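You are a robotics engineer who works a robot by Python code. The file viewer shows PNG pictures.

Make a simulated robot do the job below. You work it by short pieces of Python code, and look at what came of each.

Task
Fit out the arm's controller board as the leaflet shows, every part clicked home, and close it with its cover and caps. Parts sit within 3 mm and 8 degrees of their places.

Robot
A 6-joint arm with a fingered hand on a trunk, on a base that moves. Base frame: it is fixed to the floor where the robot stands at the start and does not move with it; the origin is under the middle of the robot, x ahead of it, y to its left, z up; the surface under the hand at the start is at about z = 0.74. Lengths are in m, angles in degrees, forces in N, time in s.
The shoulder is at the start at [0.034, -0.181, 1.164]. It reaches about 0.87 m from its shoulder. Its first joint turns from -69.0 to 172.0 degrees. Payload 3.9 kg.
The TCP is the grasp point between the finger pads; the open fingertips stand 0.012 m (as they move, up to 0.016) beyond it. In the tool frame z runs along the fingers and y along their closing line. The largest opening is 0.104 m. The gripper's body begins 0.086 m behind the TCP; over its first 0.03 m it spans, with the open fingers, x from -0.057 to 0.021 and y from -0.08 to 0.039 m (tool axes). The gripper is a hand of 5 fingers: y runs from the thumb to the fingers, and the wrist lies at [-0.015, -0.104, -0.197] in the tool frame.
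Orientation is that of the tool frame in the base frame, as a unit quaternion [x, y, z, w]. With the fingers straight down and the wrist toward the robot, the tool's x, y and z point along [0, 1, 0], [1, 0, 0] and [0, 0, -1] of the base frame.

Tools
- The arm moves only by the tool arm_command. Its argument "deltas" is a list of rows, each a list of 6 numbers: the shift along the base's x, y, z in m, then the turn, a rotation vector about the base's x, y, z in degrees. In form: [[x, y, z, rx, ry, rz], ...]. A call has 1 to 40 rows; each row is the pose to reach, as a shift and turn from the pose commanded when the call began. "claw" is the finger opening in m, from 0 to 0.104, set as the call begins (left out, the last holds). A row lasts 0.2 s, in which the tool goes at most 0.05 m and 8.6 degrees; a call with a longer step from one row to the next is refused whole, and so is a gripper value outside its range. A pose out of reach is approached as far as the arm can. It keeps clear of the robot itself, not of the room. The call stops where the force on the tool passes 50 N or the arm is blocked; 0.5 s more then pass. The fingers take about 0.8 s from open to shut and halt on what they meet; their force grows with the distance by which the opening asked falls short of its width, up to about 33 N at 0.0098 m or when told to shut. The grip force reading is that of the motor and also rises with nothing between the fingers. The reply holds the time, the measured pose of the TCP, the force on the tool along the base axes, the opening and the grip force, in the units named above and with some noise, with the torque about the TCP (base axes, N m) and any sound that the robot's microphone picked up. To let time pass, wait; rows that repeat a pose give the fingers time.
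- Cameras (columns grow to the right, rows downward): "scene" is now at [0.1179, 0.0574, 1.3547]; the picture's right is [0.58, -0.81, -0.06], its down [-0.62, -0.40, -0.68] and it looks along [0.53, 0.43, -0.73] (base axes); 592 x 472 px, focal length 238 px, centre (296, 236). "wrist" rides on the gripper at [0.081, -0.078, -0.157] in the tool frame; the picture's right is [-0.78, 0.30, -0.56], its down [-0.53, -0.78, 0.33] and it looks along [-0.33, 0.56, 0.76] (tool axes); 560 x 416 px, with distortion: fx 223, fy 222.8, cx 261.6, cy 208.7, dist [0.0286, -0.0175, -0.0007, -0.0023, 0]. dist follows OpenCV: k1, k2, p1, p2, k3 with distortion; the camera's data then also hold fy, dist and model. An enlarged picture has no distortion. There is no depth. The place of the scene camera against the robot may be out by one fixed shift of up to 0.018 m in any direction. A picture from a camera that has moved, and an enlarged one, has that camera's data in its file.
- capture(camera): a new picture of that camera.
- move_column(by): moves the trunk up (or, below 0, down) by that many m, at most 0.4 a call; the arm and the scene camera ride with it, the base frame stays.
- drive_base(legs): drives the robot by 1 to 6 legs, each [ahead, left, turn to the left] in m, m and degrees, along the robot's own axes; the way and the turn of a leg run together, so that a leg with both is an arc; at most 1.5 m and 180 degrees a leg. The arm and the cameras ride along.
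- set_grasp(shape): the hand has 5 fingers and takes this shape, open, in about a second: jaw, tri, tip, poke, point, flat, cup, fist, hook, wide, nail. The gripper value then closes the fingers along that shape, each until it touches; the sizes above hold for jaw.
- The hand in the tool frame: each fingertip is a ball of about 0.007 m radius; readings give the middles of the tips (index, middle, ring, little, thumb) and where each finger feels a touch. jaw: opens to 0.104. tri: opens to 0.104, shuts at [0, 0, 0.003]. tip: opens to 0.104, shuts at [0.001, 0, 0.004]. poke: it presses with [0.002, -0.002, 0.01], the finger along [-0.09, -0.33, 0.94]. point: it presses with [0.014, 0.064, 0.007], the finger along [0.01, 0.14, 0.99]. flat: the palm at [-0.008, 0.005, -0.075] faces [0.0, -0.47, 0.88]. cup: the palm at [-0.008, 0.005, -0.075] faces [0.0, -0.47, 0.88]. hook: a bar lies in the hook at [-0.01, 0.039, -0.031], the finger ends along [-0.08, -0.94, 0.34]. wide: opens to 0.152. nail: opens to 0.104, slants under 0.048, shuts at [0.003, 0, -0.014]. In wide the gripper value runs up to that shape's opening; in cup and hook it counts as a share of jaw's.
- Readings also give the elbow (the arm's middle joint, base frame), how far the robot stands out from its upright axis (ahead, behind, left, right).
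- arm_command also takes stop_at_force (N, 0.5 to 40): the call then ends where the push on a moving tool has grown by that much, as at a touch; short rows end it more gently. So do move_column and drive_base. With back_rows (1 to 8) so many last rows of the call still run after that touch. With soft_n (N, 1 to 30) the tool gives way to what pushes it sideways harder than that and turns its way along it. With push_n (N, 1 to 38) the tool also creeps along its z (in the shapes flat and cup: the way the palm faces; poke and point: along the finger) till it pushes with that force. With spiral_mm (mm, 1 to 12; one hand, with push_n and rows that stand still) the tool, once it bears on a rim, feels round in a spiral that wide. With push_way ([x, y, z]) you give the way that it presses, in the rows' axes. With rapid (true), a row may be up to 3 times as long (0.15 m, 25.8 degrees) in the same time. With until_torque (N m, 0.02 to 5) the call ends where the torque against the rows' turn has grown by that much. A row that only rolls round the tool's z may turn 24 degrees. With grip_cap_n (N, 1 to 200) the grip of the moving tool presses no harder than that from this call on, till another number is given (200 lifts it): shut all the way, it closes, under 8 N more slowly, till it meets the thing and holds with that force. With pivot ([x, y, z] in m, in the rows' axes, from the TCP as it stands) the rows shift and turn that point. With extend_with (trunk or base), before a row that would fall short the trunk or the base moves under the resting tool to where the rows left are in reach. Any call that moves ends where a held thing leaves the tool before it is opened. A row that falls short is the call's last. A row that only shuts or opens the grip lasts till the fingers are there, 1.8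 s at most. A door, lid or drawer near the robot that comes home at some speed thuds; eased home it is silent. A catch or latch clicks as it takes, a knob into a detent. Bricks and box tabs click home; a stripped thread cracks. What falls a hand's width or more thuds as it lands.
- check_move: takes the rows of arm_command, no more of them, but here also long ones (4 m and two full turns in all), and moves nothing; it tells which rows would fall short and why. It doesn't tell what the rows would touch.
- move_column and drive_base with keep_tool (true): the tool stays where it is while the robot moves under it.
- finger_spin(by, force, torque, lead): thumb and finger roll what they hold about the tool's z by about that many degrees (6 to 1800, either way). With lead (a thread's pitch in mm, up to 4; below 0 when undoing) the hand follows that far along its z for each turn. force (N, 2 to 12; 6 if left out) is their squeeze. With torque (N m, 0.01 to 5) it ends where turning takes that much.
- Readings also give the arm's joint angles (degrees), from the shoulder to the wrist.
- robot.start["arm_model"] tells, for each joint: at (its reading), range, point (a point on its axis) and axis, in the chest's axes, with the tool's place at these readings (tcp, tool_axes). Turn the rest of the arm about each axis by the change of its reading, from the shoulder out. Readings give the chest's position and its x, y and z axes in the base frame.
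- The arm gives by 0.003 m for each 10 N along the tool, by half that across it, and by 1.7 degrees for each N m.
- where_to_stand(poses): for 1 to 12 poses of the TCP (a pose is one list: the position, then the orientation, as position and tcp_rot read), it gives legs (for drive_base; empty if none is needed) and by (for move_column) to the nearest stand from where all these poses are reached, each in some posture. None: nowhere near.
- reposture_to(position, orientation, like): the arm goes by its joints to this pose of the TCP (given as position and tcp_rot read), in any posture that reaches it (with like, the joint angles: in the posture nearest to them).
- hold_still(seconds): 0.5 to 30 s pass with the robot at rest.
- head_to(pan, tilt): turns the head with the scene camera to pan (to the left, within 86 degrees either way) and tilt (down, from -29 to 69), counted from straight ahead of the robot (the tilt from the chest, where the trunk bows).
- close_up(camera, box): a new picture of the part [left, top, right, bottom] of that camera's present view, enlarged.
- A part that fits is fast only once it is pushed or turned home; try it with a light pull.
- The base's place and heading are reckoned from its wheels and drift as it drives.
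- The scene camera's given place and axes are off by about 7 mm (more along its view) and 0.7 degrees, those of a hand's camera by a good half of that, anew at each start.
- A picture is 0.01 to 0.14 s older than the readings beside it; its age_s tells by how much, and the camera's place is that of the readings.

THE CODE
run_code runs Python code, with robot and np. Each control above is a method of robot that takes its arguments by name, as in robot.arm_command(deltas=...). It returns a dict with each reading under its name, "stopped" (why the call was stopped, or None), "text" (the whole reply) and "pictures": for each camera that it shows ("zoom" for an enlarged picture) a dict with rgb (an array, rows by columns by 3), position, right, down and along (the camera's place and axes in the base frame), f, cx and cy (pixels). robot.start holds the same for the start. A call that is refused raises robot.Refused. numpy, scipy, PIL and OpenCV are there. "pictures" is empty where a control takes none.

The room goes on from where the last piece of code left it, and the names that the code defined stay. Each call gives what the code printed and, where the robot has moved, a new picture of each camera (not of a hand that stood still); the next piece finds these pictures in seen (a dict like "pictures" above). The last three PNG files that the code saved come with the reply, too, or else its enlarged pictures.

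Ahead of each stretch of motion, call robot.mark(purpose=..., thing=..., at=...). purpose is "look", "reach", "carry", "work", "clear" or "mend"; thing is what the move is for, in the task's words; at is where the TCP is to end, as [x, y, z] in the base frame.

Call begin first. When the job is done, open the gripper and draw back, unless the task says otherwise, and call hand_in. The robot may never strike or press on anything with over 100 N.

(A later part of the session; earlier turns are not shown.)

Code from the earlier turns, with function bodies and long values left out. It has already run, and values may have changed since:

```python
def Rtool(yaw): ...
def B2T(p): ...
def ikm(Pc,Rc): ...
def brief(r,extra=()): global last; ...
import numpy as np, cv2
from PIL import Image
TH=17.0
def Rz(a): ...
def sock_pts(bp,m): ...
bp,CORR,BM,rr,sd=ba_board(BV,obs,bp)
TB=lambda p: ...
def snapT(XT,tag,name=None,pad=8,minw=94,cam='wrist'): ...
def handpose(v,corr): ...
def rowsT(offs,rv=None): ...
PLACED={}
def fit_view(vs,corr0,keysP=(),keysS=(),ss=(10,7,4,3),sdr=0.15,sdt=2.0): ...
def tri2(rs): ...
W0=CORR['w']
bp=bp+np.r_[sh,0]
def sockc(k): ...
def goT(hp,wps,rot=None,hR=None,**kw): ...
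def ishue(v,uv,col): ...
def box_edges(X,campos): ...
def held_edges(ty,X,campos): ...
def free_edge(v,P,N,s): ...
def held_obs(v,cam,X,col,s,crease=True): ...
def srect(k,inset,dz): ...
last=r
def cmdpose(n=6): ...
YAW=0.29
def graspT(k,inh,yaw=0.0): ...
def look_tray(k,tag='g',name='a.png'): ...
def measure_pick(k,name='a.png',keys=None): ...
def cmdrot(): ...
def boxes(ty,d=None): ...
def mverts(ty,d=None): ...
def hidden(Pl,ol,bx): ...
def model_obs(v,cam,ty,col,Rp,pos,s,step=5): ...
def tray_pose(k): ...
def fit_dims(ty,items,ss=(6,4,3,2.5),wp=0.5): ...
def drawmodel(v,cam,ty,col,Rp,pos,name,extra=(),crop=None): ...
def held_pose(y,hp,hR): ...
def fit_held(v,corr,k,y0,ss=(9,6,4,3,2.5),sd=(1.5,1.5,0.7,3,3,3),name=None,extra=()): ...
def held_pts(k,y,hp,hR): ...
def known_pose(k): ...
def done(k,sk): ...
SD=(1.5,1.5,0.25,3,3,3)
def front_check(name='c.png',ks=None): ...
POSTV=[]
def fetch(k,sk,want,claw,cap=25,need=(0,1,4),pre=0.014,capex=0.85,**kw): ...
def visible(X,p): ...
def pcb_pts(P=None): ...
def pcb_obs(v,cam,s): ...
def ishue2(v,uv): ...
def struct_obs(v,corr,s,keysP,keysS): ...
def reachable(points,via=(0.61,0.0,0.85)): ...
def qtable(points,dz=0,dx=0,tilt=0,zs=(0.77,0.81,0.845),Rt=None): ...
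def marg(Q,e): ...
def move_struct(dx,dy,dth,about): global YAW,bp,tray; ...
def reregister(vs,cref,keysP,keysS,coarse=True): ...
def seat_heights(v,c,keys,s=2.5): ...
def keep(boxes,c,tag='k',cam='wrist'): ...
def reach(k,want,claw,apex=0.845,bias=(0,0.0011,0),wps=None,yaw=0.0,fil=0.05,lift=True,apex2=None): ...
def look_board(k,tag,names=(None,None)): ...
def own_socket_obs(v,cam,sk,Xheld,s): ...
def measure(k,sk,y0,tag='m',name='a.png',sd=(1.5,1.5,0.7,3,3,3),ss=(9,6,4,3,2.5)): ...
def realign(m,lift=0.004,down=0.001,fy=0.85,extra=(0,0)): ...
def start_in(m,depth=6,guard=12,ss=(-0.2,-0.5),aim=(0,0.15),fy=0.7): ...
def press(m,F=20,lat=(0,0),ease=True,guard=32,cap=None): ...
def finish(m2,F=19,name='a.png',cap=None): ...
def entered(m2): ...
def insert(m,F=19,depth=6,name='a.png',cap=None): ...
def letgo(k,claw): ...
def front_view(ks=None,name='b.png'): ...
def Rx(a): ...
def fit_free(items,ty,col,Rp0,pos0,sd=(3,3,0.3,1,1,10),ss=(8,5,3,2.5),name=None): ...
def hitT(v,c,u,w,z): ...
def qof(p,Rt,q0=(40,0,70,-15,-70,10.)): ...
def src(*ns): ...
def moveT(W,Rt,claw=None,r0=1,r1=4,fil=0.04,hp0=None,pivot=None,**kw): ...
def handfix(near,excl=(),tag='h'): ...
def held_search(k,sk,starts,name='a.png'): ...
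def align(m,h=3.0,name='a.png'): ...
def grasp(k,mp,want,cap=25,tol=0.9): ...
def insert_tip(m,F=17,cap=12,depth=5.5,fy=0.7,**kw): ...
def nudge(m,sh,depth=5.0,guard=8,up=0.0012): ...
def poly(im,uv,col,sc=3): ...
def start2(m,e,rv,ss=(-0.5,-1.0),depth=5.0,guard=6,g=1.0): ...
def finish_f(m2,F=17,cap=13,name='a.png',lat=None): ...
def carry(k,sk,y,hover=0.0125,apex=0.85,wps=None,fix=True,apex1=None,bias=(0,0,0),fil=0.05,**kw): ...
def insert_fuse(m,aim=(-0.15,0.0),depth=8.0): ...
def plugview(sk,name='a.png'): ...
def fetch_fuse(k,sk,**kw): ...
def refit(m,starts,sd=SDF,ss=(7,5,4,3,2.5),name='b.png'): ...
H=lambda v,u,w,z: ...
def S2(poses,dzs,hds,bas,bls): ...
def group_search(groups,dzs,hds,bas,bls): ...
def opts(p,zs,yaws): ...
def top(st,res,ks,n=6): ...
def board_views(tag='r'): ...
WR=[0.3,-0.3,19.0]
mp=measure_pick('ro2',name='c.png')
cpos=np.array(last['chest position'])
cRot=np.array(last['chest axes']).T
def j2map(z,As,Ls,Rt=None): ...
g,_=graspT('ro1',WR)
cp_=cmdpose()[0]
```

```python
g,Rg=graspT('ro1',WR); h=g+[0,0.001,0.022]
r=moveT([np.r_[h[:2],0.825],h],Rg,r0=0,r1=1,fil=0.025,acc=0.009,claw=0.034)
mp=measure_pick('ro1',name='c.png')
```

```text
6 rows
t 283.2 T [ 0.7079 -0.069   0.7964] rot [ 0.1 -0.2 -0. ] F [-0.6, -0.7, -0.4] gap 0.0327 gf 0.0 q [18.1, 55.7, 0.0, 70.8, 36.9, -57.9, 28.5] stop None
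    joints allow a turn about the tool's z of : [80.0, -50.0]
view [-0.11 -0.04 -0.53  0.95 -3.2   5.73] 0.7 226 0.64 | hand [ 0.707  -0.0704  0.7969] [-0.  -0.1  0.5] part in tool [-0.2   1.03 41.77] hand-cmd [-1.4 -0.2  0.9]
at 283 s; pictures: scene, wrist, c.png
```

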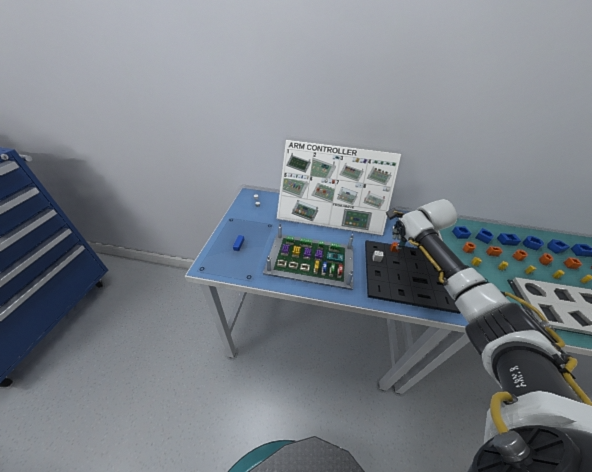

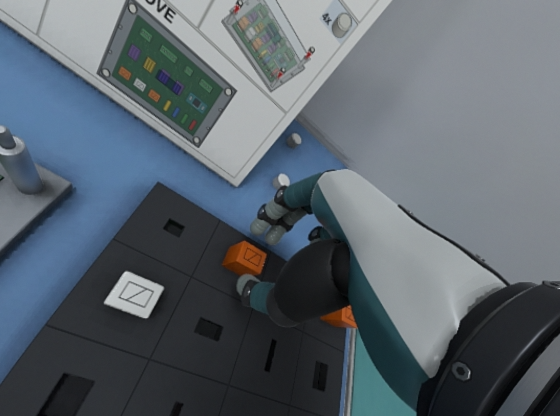

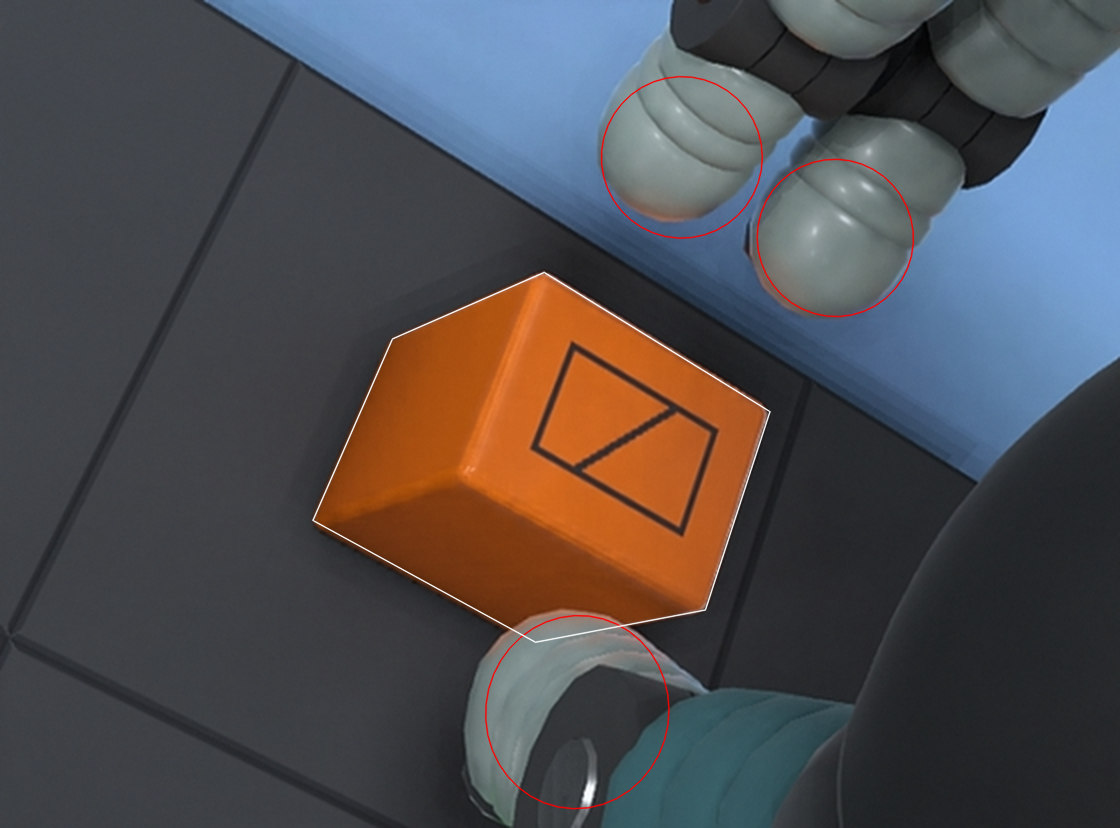

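```python
def to_socket(k,sk,mg,apex1=0.835,wps=None):
    t=last.get('touch'); assert t and t[0] and t[1] and t[4], t
    y=mg['y']*[1,1,1,0.5,0.5,0.7]
    r=carry(k,sk,y,apex=0.853,apex1=apex1,wps=wps,fil=0.04,bias=(0.0007,0.0006,0.0)); print(r['fingertips'])
    return measure(k,sk,mg['y'],sd=SD,ss=(10,7,5,3,2.5))
print(SD)
mg=grasp('ro1',mp,[-0.4,0.4,19.0],cap=15)
m=to_socket('ro1','r3',mg,wps=[np.array([0.68,0.005,0.857]),np.array([0.62,0.085,0.857])])
```

```text
(1.5, 1.5, 0.25, 3, 3, 3)
t 286.2 T [ 0.7088 -0.0703  0.7736] rot [ 0.1 -0.2 -0. ] F [0.0, -0.3, 0.5] gap 0.0168 gf 14.4 q [19.5, 52.9, 0.0, 66.9, 35.1, -55.5, 26.3] stop None
    mean force : [0.64, 0.34, 0.28]
    touch : [[0.0073, 0.0094, 0.0038], [-0.0092, 0.0085, 0.0043], None, None, [0.0, -0.0114, 0.0022]]
    joints allow a turn about the tool's z of : [70.0, -40.0]
[[0.0077, 0.0137, 0.0039], [-0.0094, 0.0139, 0.0037], [-0.0243, -0.0067, -0.0596], [-0.0361, -0.0077, -0.0672], [-0.0009, -0.0167, 0.0026]]
view [ 0.12 -0.52 -0.99  0.9  -2.61  5.62] 0.78 220 0.6 | hand [ 0.7094 -0.0701  0.7741] [ 0.1 -0.   1. ] part in tool [-0.55 -1.23 18.99] hand-cmd [ 0.2 -0.5  0.3]
   held fit [-0.72 -0.93 18.97 -0.55 -0.88  0.13] diff [-0.16  0.3  -0.02 -0.55 -0.88  0.96] 0.46 167
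t 289.4 T [0.5564 0.229  0.795 ] rot [-0.1  0.7 -0. ] F [1.1, 0.5, -0.2] gap 0.016 gf 14.8 q [25.4, 9.8, 0.0, 95.9, -12.8, -87.0, 36.0] stop None
    touch : [[0.0081, 0.0094, 0.0041], [-0.0085, 0.0088, 0.0037], None, None, [-0.0001, -0.0112, 0.0019]]
    joints allow a turn about the tool's z of : [80.0, -150.0]
[[0.0077, 0.0137, 0.0039], [-0.0094, 0.0139, 0.0037], [-0.0245, -0.0042, -0.0659], [-0.037, -0.006, -0.0698], [-0.0006, -0.0161, 0.0021]]
view [-0.14  0.01 -0.38  0.73 -1.6   6.38] 0.16 524 1.0 | hand [0.5558 0.227  0.7943] [-0.2  0.5  0.2] hand-cmd [-2.8 -3.   0.8] own rim [0.03 0.14] 21
   held [-0.66 -0.84 18.98 -0.49 -0.58  0.92] 0.39 158 | body-socket [-2.29 -2.58 13.31] plug [-2.27 -2.68  5.31] tilt [-0.7 -0.1  0.9]
at 289 s; pictures: scene, wrist, b.png, a.png
```

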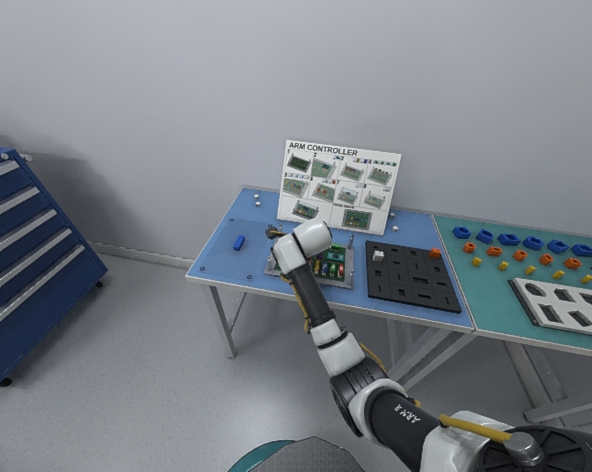

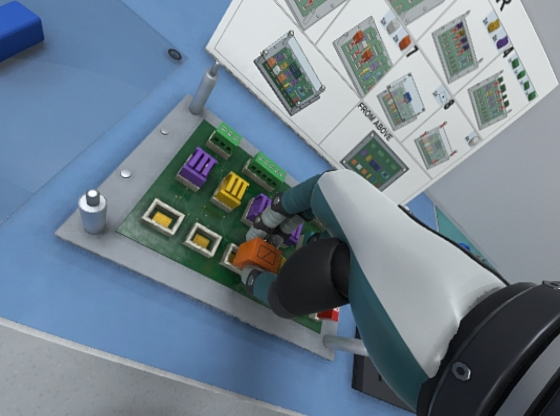

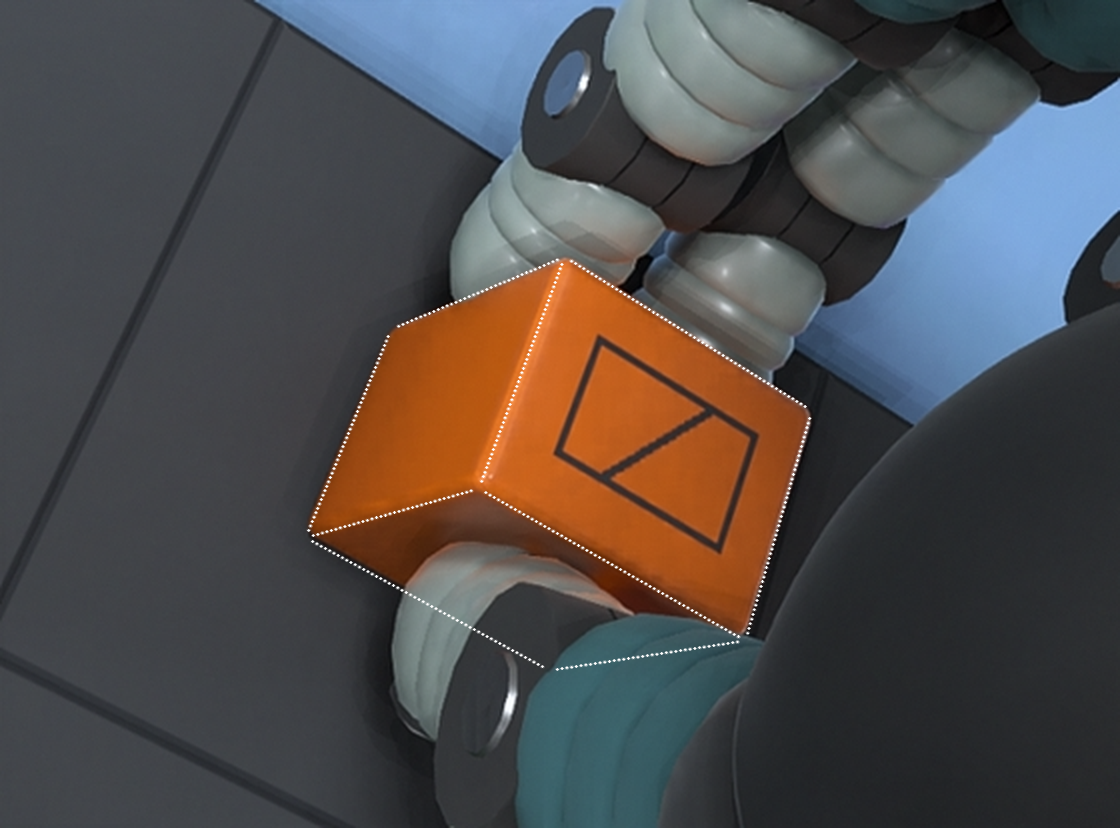

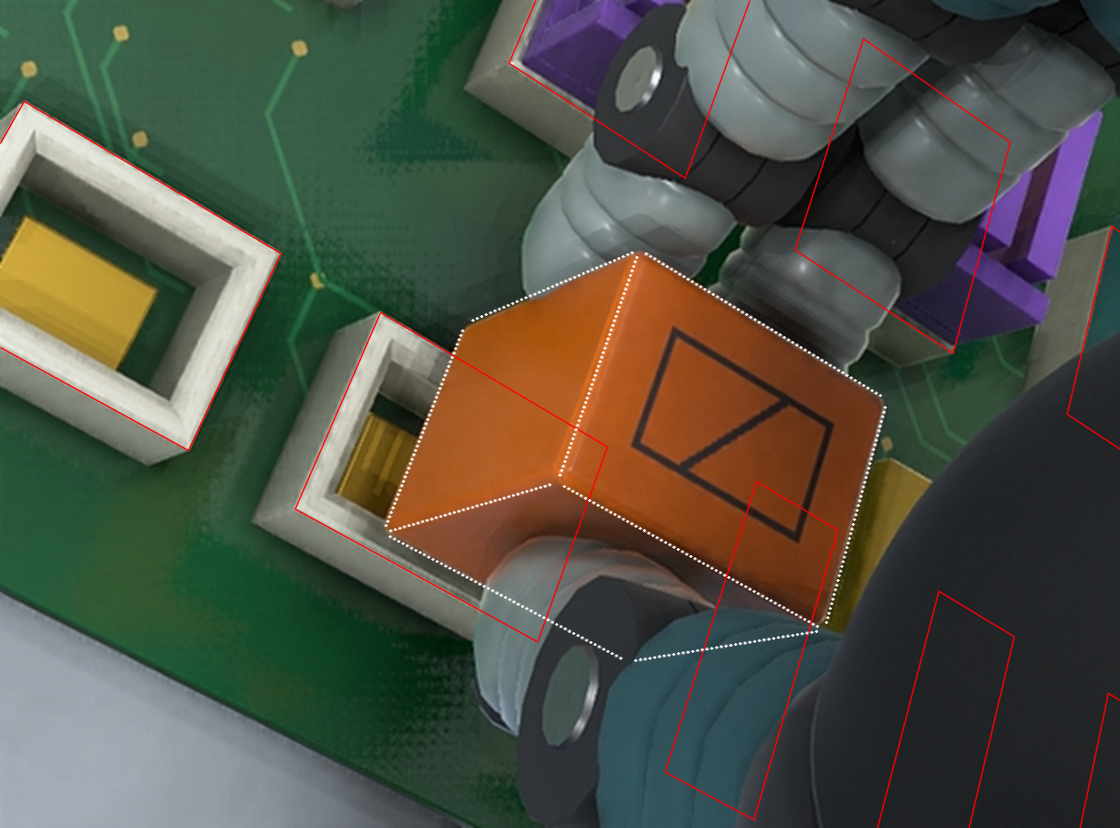

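```python
keep([[48,175,142,245],[160,40,254,120],[0,0,110,80]],m['c'])
cP,e,n,inl=fit_view(m['vs'],W0,[j for j in PLACED],[],ss=(14,9,5,3),sdt=2.5); print('placed-only minus free-only',((handpose(m['vs'][0],cP)[0]-m['hp'])*1e3).round(2),e,n)
r=start2(m,m['plug']-[0,0.1,0],(0,0,0),ss=(-1.3,-2.0),depth=5.5,guard=12,g=0.6)
m=measure('ro1','r3',m['y'],sd=SD,name='c.png')
```

```text
placed-only minus free-only [0.23 0.39 0.5 ] 0.5542966373311344 2275
t 290.8 T [0.5593 0.231  0.7884] rot [-0.   0.4 -0.1] F [-0.8, -0.6, 6.4] gap 0.016 gf 14.6 q [25.5, 9.5, 0.0, 93.9, -13.1, -85.1, 36.4] stop None
    touch : [[0.0081, 0.0089, 0.0041], [-0.0084, 0.0088, 0.0039], None, None, [-0.0004, -0.0118, 0.0019]]
    joints allow a turn about the tool's z of : [90.0, -150.0]
F table [-0.9 -0.3  6.4] [[0.0077, 0.0137, 0.0039], [-0.0094, 0.0139, 0.0037], [-0.0245, -0.0042, -0.0659], [-0.037, -0.006, -0.0698], [-0.0006, -0.0161, 0.0021]]
view [-0.16  0.03 -0.34  0.98 -2.26  6.2 ] 0.13 491 1.0 | hand [0.559  0.2299 0.7865] [-0.2  0.3  0.2] hand-cmd [-1.1 -2.3  3.9] own rim [-0.04  0.14] 18
   held [-0.97 -0.93 18.82 -1.1  -0.06  1.32] 0.91 164 | body-socket [0.8  0.02 5.69] plug [ 0.76 -0.15 -2.31] tilt [-1.3  0.3  1.3]
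at 291 s; pictures: scene, wrist, c.png
```

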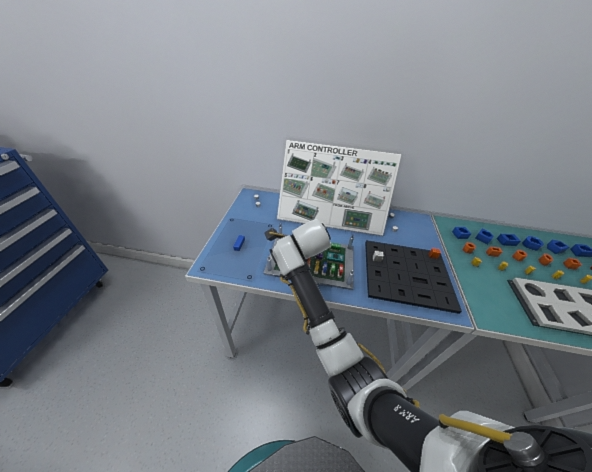

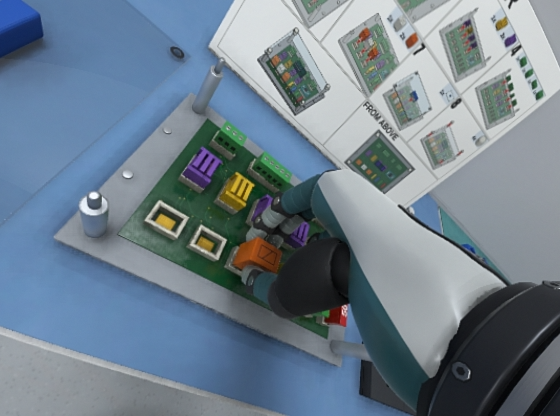

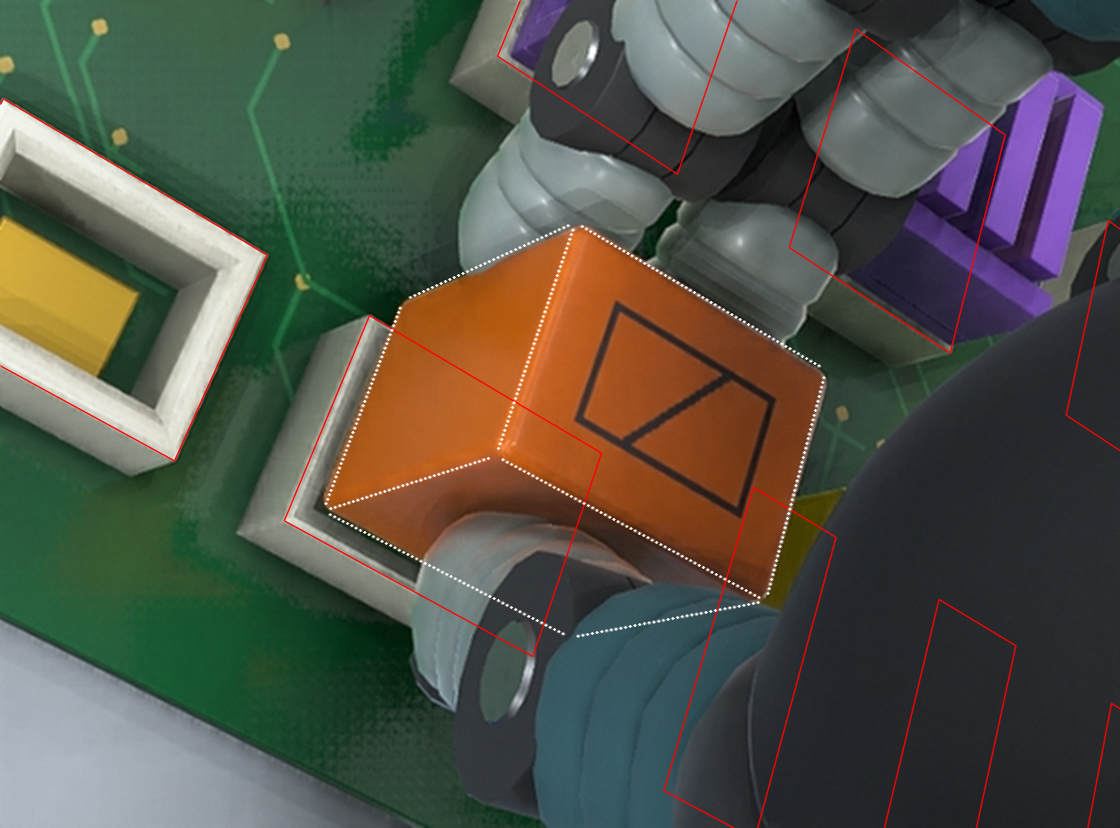

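```python
offs=np.array([[-0.8,0,1.2],[-1.5,0,0.8],[-1.4,0,-1.0],[-1.2,0,-3.0],[-1.2,0,-3.0]])*1e-3
r=robot.arm_command(deltas=rowsT(offs,rv=[0.5,0,-0.8])); brief(r); print('F table',B2T(r['force']).round(1))
m=measure('ro1','r3',m['y'],sd=(1.5,1.5,0.7,3,3,3),name='c.png')
```

```text
t 291.9 T [0.5605 0.2311 0.7879] rot [ 0.5  0.1 -0.6] F [1.6, -1.1, 9.8] gap 0.0158 gf 15.5 q [25.1, 9.4, 0.0, 94.1, -13.4, -84.5, 37.3] stop None
    touch : [[0.0078, 0.01, 0.0045], [-0.0091, 0.0088, 0.0043], None, None, [0.0003, -0.0109, 0.0019]]
    joints allow a turn about the tool's z of : [90.0, -150.0]
F table [ 1.2 -1.5  9.8]
view [-0.11 -0.03 -0.34 -0.68 -2.01  6.59] 0.14 501 1.0 | hand [0.5584 0.2297 0.7857] [ 0.4 -0.1 -0.4] hand-cmd [-0.4 -2.5  6. ] own rim [-0.06  0.16] 18
   held [-1.04 -0.96 17.83 -1.   -0.23  2.  ] 0.76 164 | body-socket [ 0.3  -0.08  5.83] plug [ 0.35 -0.17 -2.17] tilt [-0.6 -0.3  1.4]
at 292 s; pictures: scene, wrist, c.png
```

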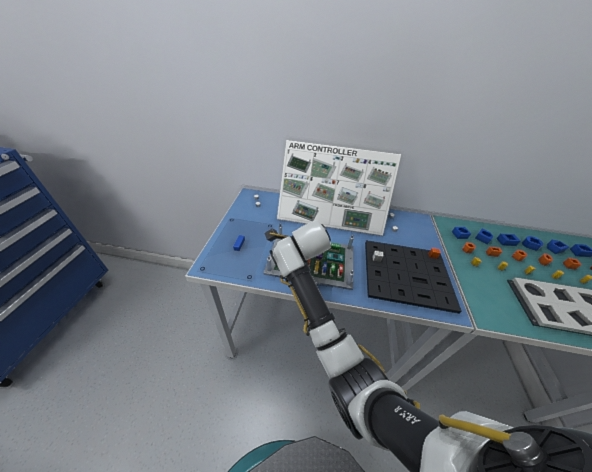

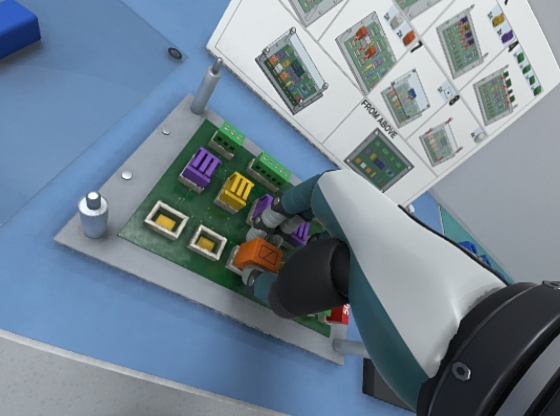

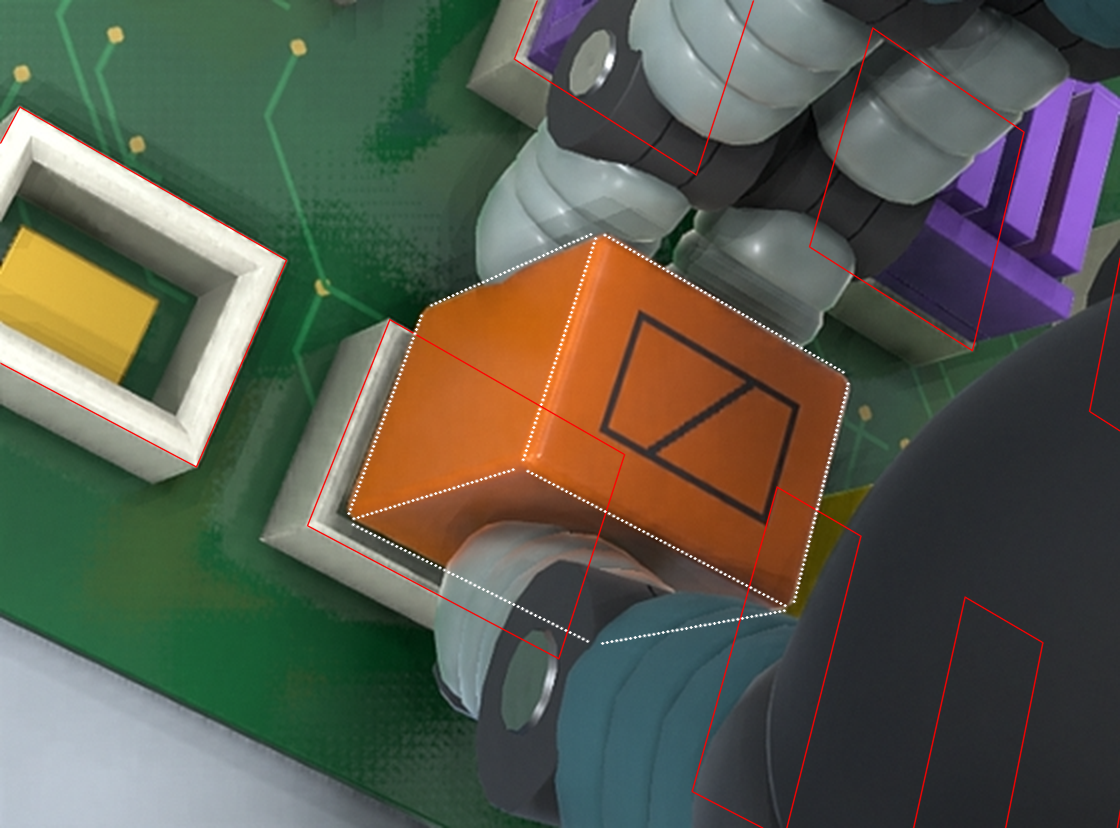

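```python
def rimview(sk,name='a.png',gain=1.8):
    P=sock_pts(bp,BM[sk]); P=P[P[:,1]>P[:,1].mean()]
    z=snapT(np.r_[P,P+[0,-0.012,0.004]],'x',minw=60,pad=3)
    im=(np.clip((z['rgb']/255.)**(1/gain),0,1)*255).astype(np.uint8)
    Image.fromarray(im).resize((1680,1248),Image.BICUBIC).save(name); return z
z=rimview('r3'); print(B2T(last['wrist_torque']))
m=refit(m,[[-1.0,-1.0,18.5,-1,0,1.5],[-1.2,-0.6,19,-1,0,1.5],[-1.5,-0.3,19.5,-1,0,1.5]],sd=(2,2,1.0,3,3,3))
```

```text
[-0.0066  0.0125 -0.01  ]
[-0.57 -1.6  16.81 -1.21 -0.04  1.4 ] 0.43 163 body [-0.34  0.39  6.85] plug [-0.31  0.28 -1.15] tilt [-0.8 -0.1  0.8]
at 292 s; pictures: a.png, b.png
```

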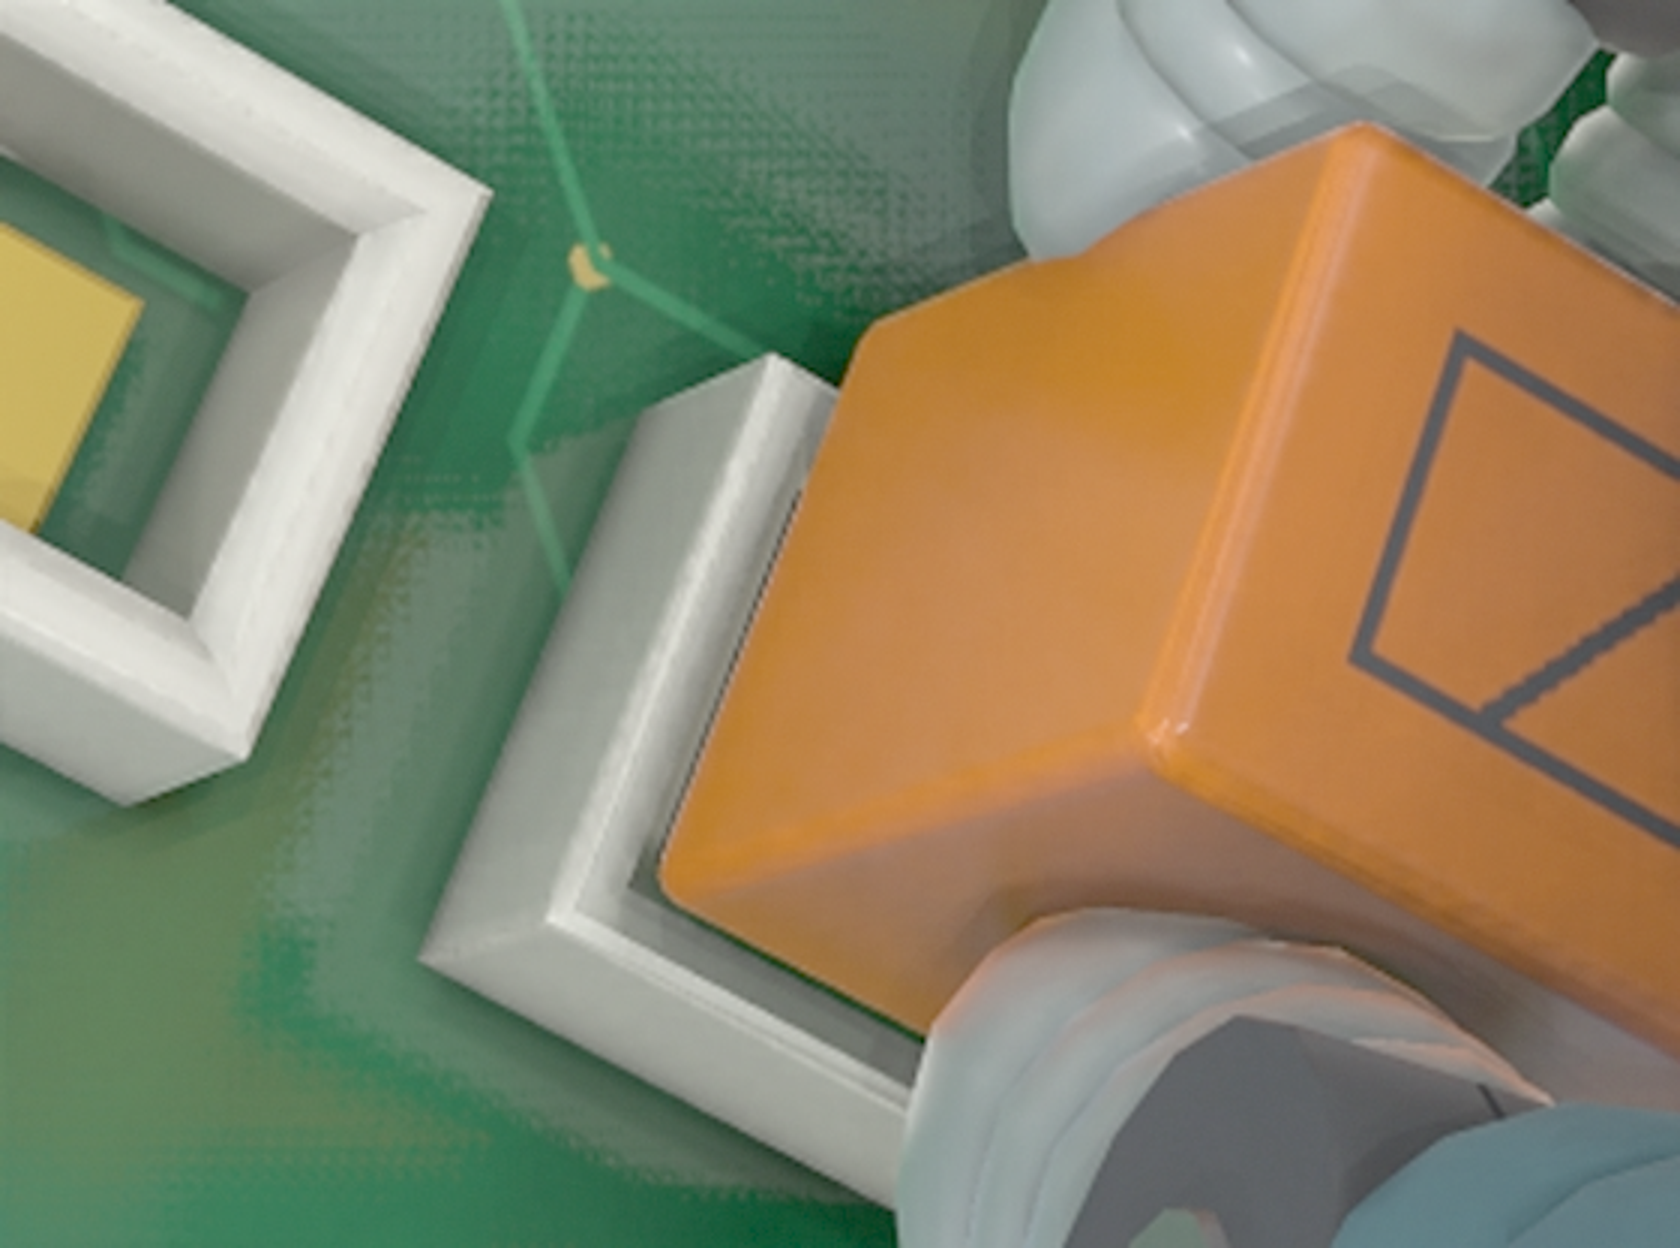

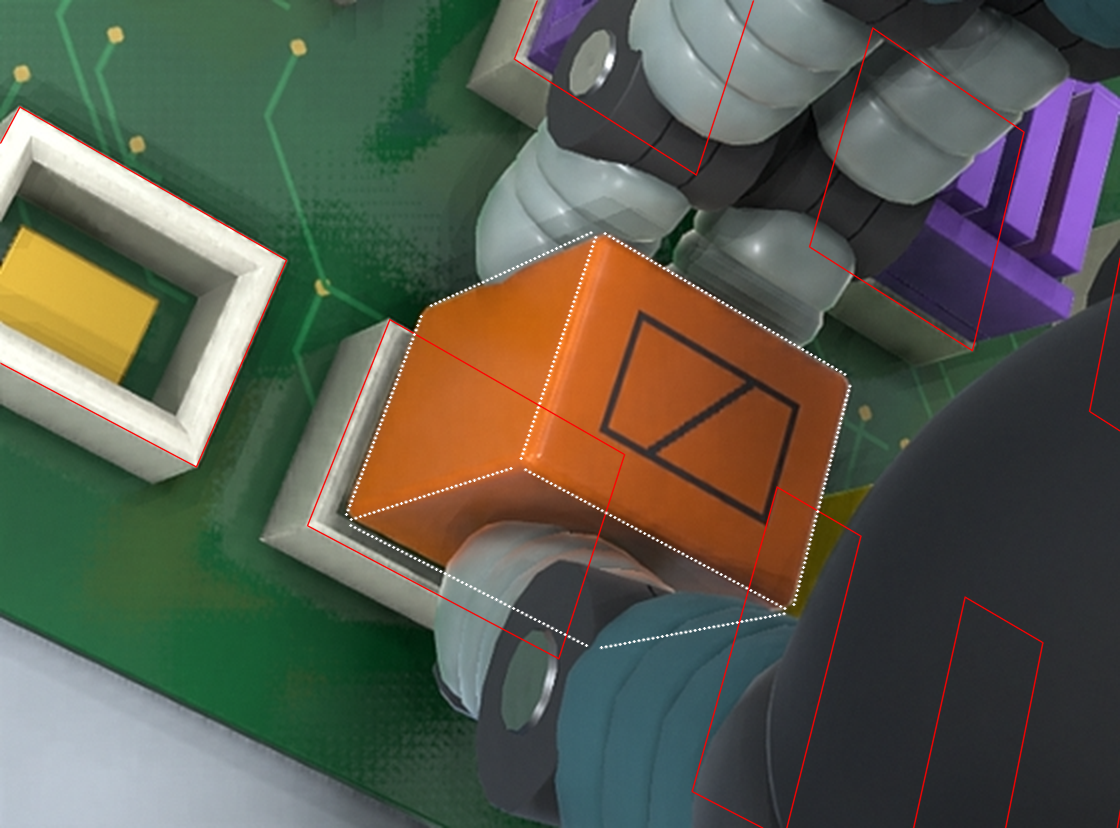

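```python
m['y']=np.array([-0.9,-1.1,18.0,-1.1,0,1.6])
offs=np.array([[0.2,-0.7,2.0],[0.4,-1.2,1.5],[0.4,-1.1,-0.5],[0.3,-0.9,-2.8],[0.3,-0.9,-2.8]])*1e-3
r=robot.arm_command(deltas=rowsT(offs,rv=[0.3,0,-0.6])); brief(r); print('F table',B2T(r['force']).round(1))
m=measure('ro1','r3',m['y'],sd=(1.5,1.5,0.1,3,3,3),name='c.png'); z=rimview('r3')
```

```text
t 293.0 T [0.5607 0.2311 0.7856] rot [ 1.1  0.2 -1.2] F [0.2, -2.6, 13.5] gap 0.0151 gf 15.1 q [25.1, 9.7, 0.0, 94.0, -12.9, -84.4, 38.1] stop None
    touch : [[0.0087, 0.0092, 0.0043], [-0.0099, 0.0085, 0.0041], None, None, [0.0001, -0.0115, 0.0024]]
    joints allow a turn about the tool's z of : [90.0, -150.0]
F table [-0.6 -2.5 13.5]
view [-0.1   0.08 -0.38  1.13 -2.11  5.96] 0.12 493 1.0 | hand [0.559  0.2294 0.7853] [ 1.  -0.  -0.9] hand-cmd [-0.1 -1.9  8.4] own rim [-0.05  0.15] 18
   held [-1.3  -1.35 17.98 -1.02  0.28  2.08] 0.8 164 | body-socket [ 0.47 -0.44  5.22] plug [ 0.44 -0.44 -2.78] tilt [-0.   0.2  0.9]
at 293 s; pictures: scene, wrist, c.png, a.png
```

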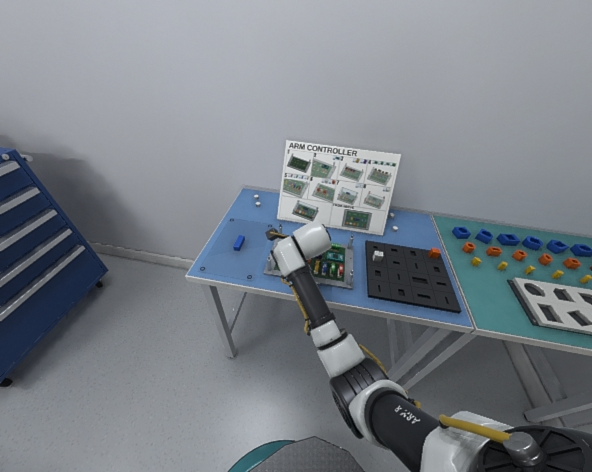

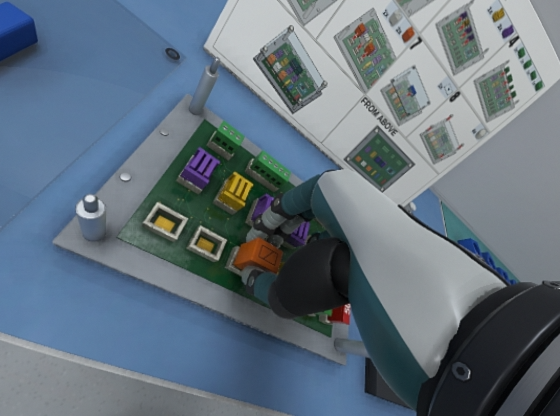

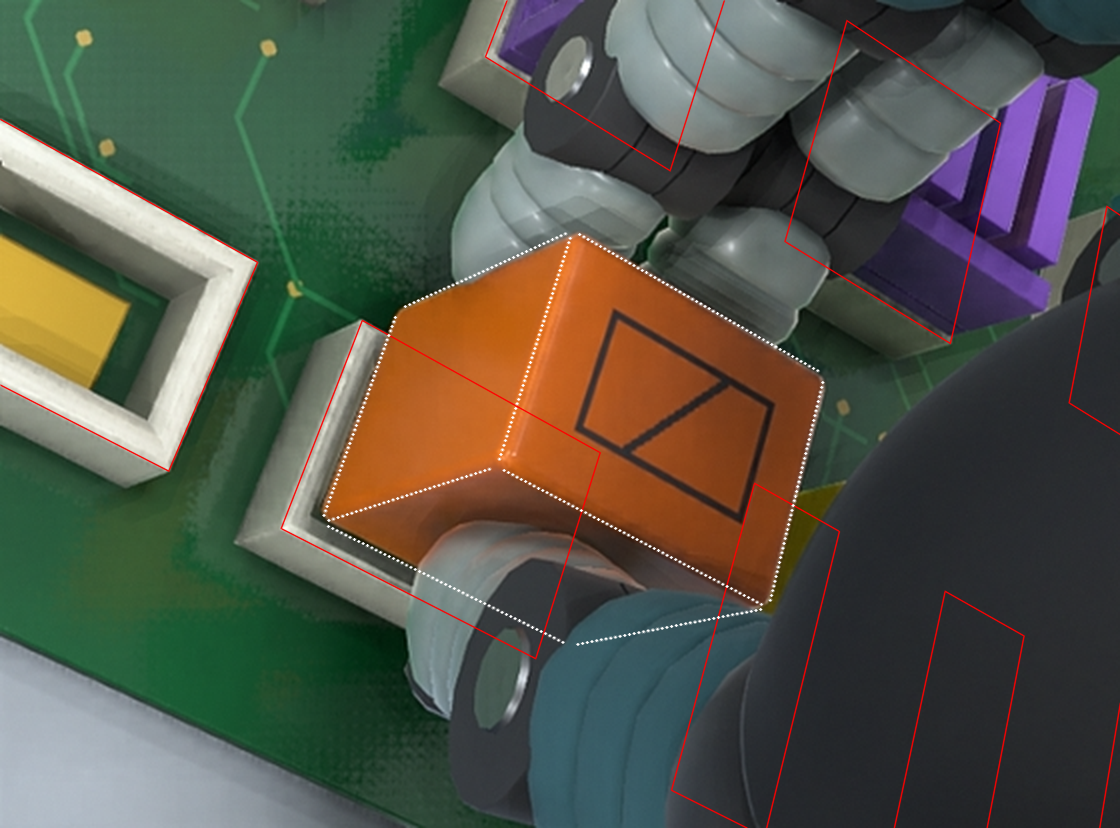

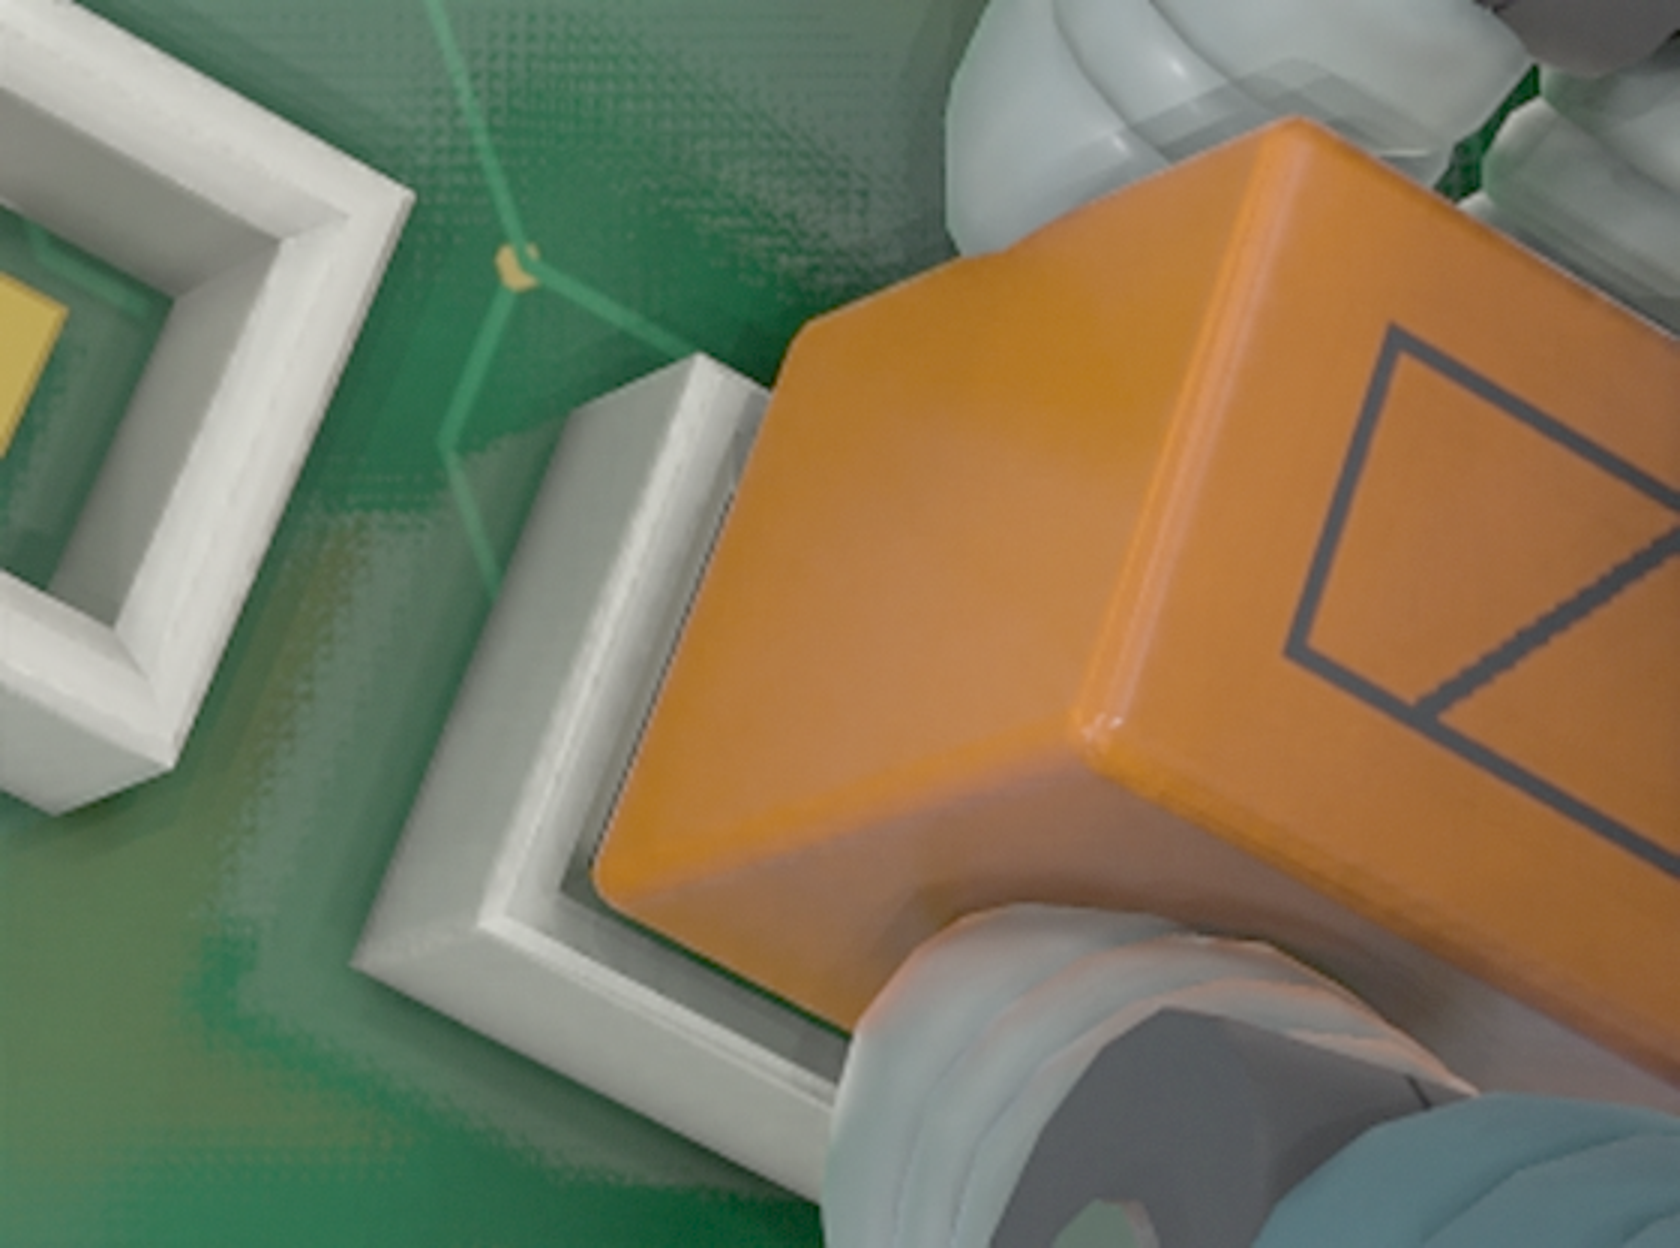

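```python
robot.mark(purpose='mend',thing='orange relay, work it into the socket mouth',at=[float(x) for x in TB(m['hp']-m['err']*1e-3)])
offs=np.array([[0,0,3.5],[0,-0.3,6.0],[0.3,-0.9,5.8],[-0.7,-0.3,5.6],[0,0.7,5.4],[0.7,0.2,5.2],[0.2,0,5.0],[0.2,0,5.0]])*1e-3
r=robot.arm_command(deltas=rowsT(offs)); brief(r); print('F table',B2T(r['force']).round(1),r['fingertips'])
m=measure('ro1','r3',m['y']+[0,0,0.5,0,0,0],sd=(1.5,1.5,0.1,3,3,3),name='c.png'); z=rimview('r3')
```

```text
t 294.7 T [0.5595 0.2303 0.7864] rot [ 1.2  0.3 -1.2] F [0.9, 0.2, 6.1] gap 0.0152 gf 14.5 q [25.1, 9.9, 0.0, 94.3, -12.6, -84.9, 38.0] stop None
    touch : [[0.0087, 0.0089, 0.0045], [-0.009, 0.0088, 0.0041], None, None, [-0.0003, -0.0104, 0.003]]
    joints allow a turn about the tool's z of : [90.0, -150.0]
F table [ 0.9 -0.1  6.1] [[0.0071, 0.0123, 0.0038], [-0.0094, 0.0139, 0.0037], [-0.0245, -0.0042, -0.0659], [-0.037, -0.006, -0.0698], [0.0001, -0.0156, 0.0035]]
view [-0.14 -0.   -0.31  0.46 -1.97  5.93] 0.15 492 1.0 | hand [0.559  0.2287 0.7856] [ 0.9  0.2 -0.9] hand-cmd [-0.4 -2.5  3.7] own rim [-0.04  0.13] 18
   held [-0.71 -1.04 18.48  0.12 -0.17  1.17] 0.37 162 | body-socket [ 0.73 -0.48  5.05] plug [ 0.72 -0.33 -2.94] tilt [1.1 0.1 0.1]
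at 295 s; pictures: scene, wrist, c.png, a.png
```

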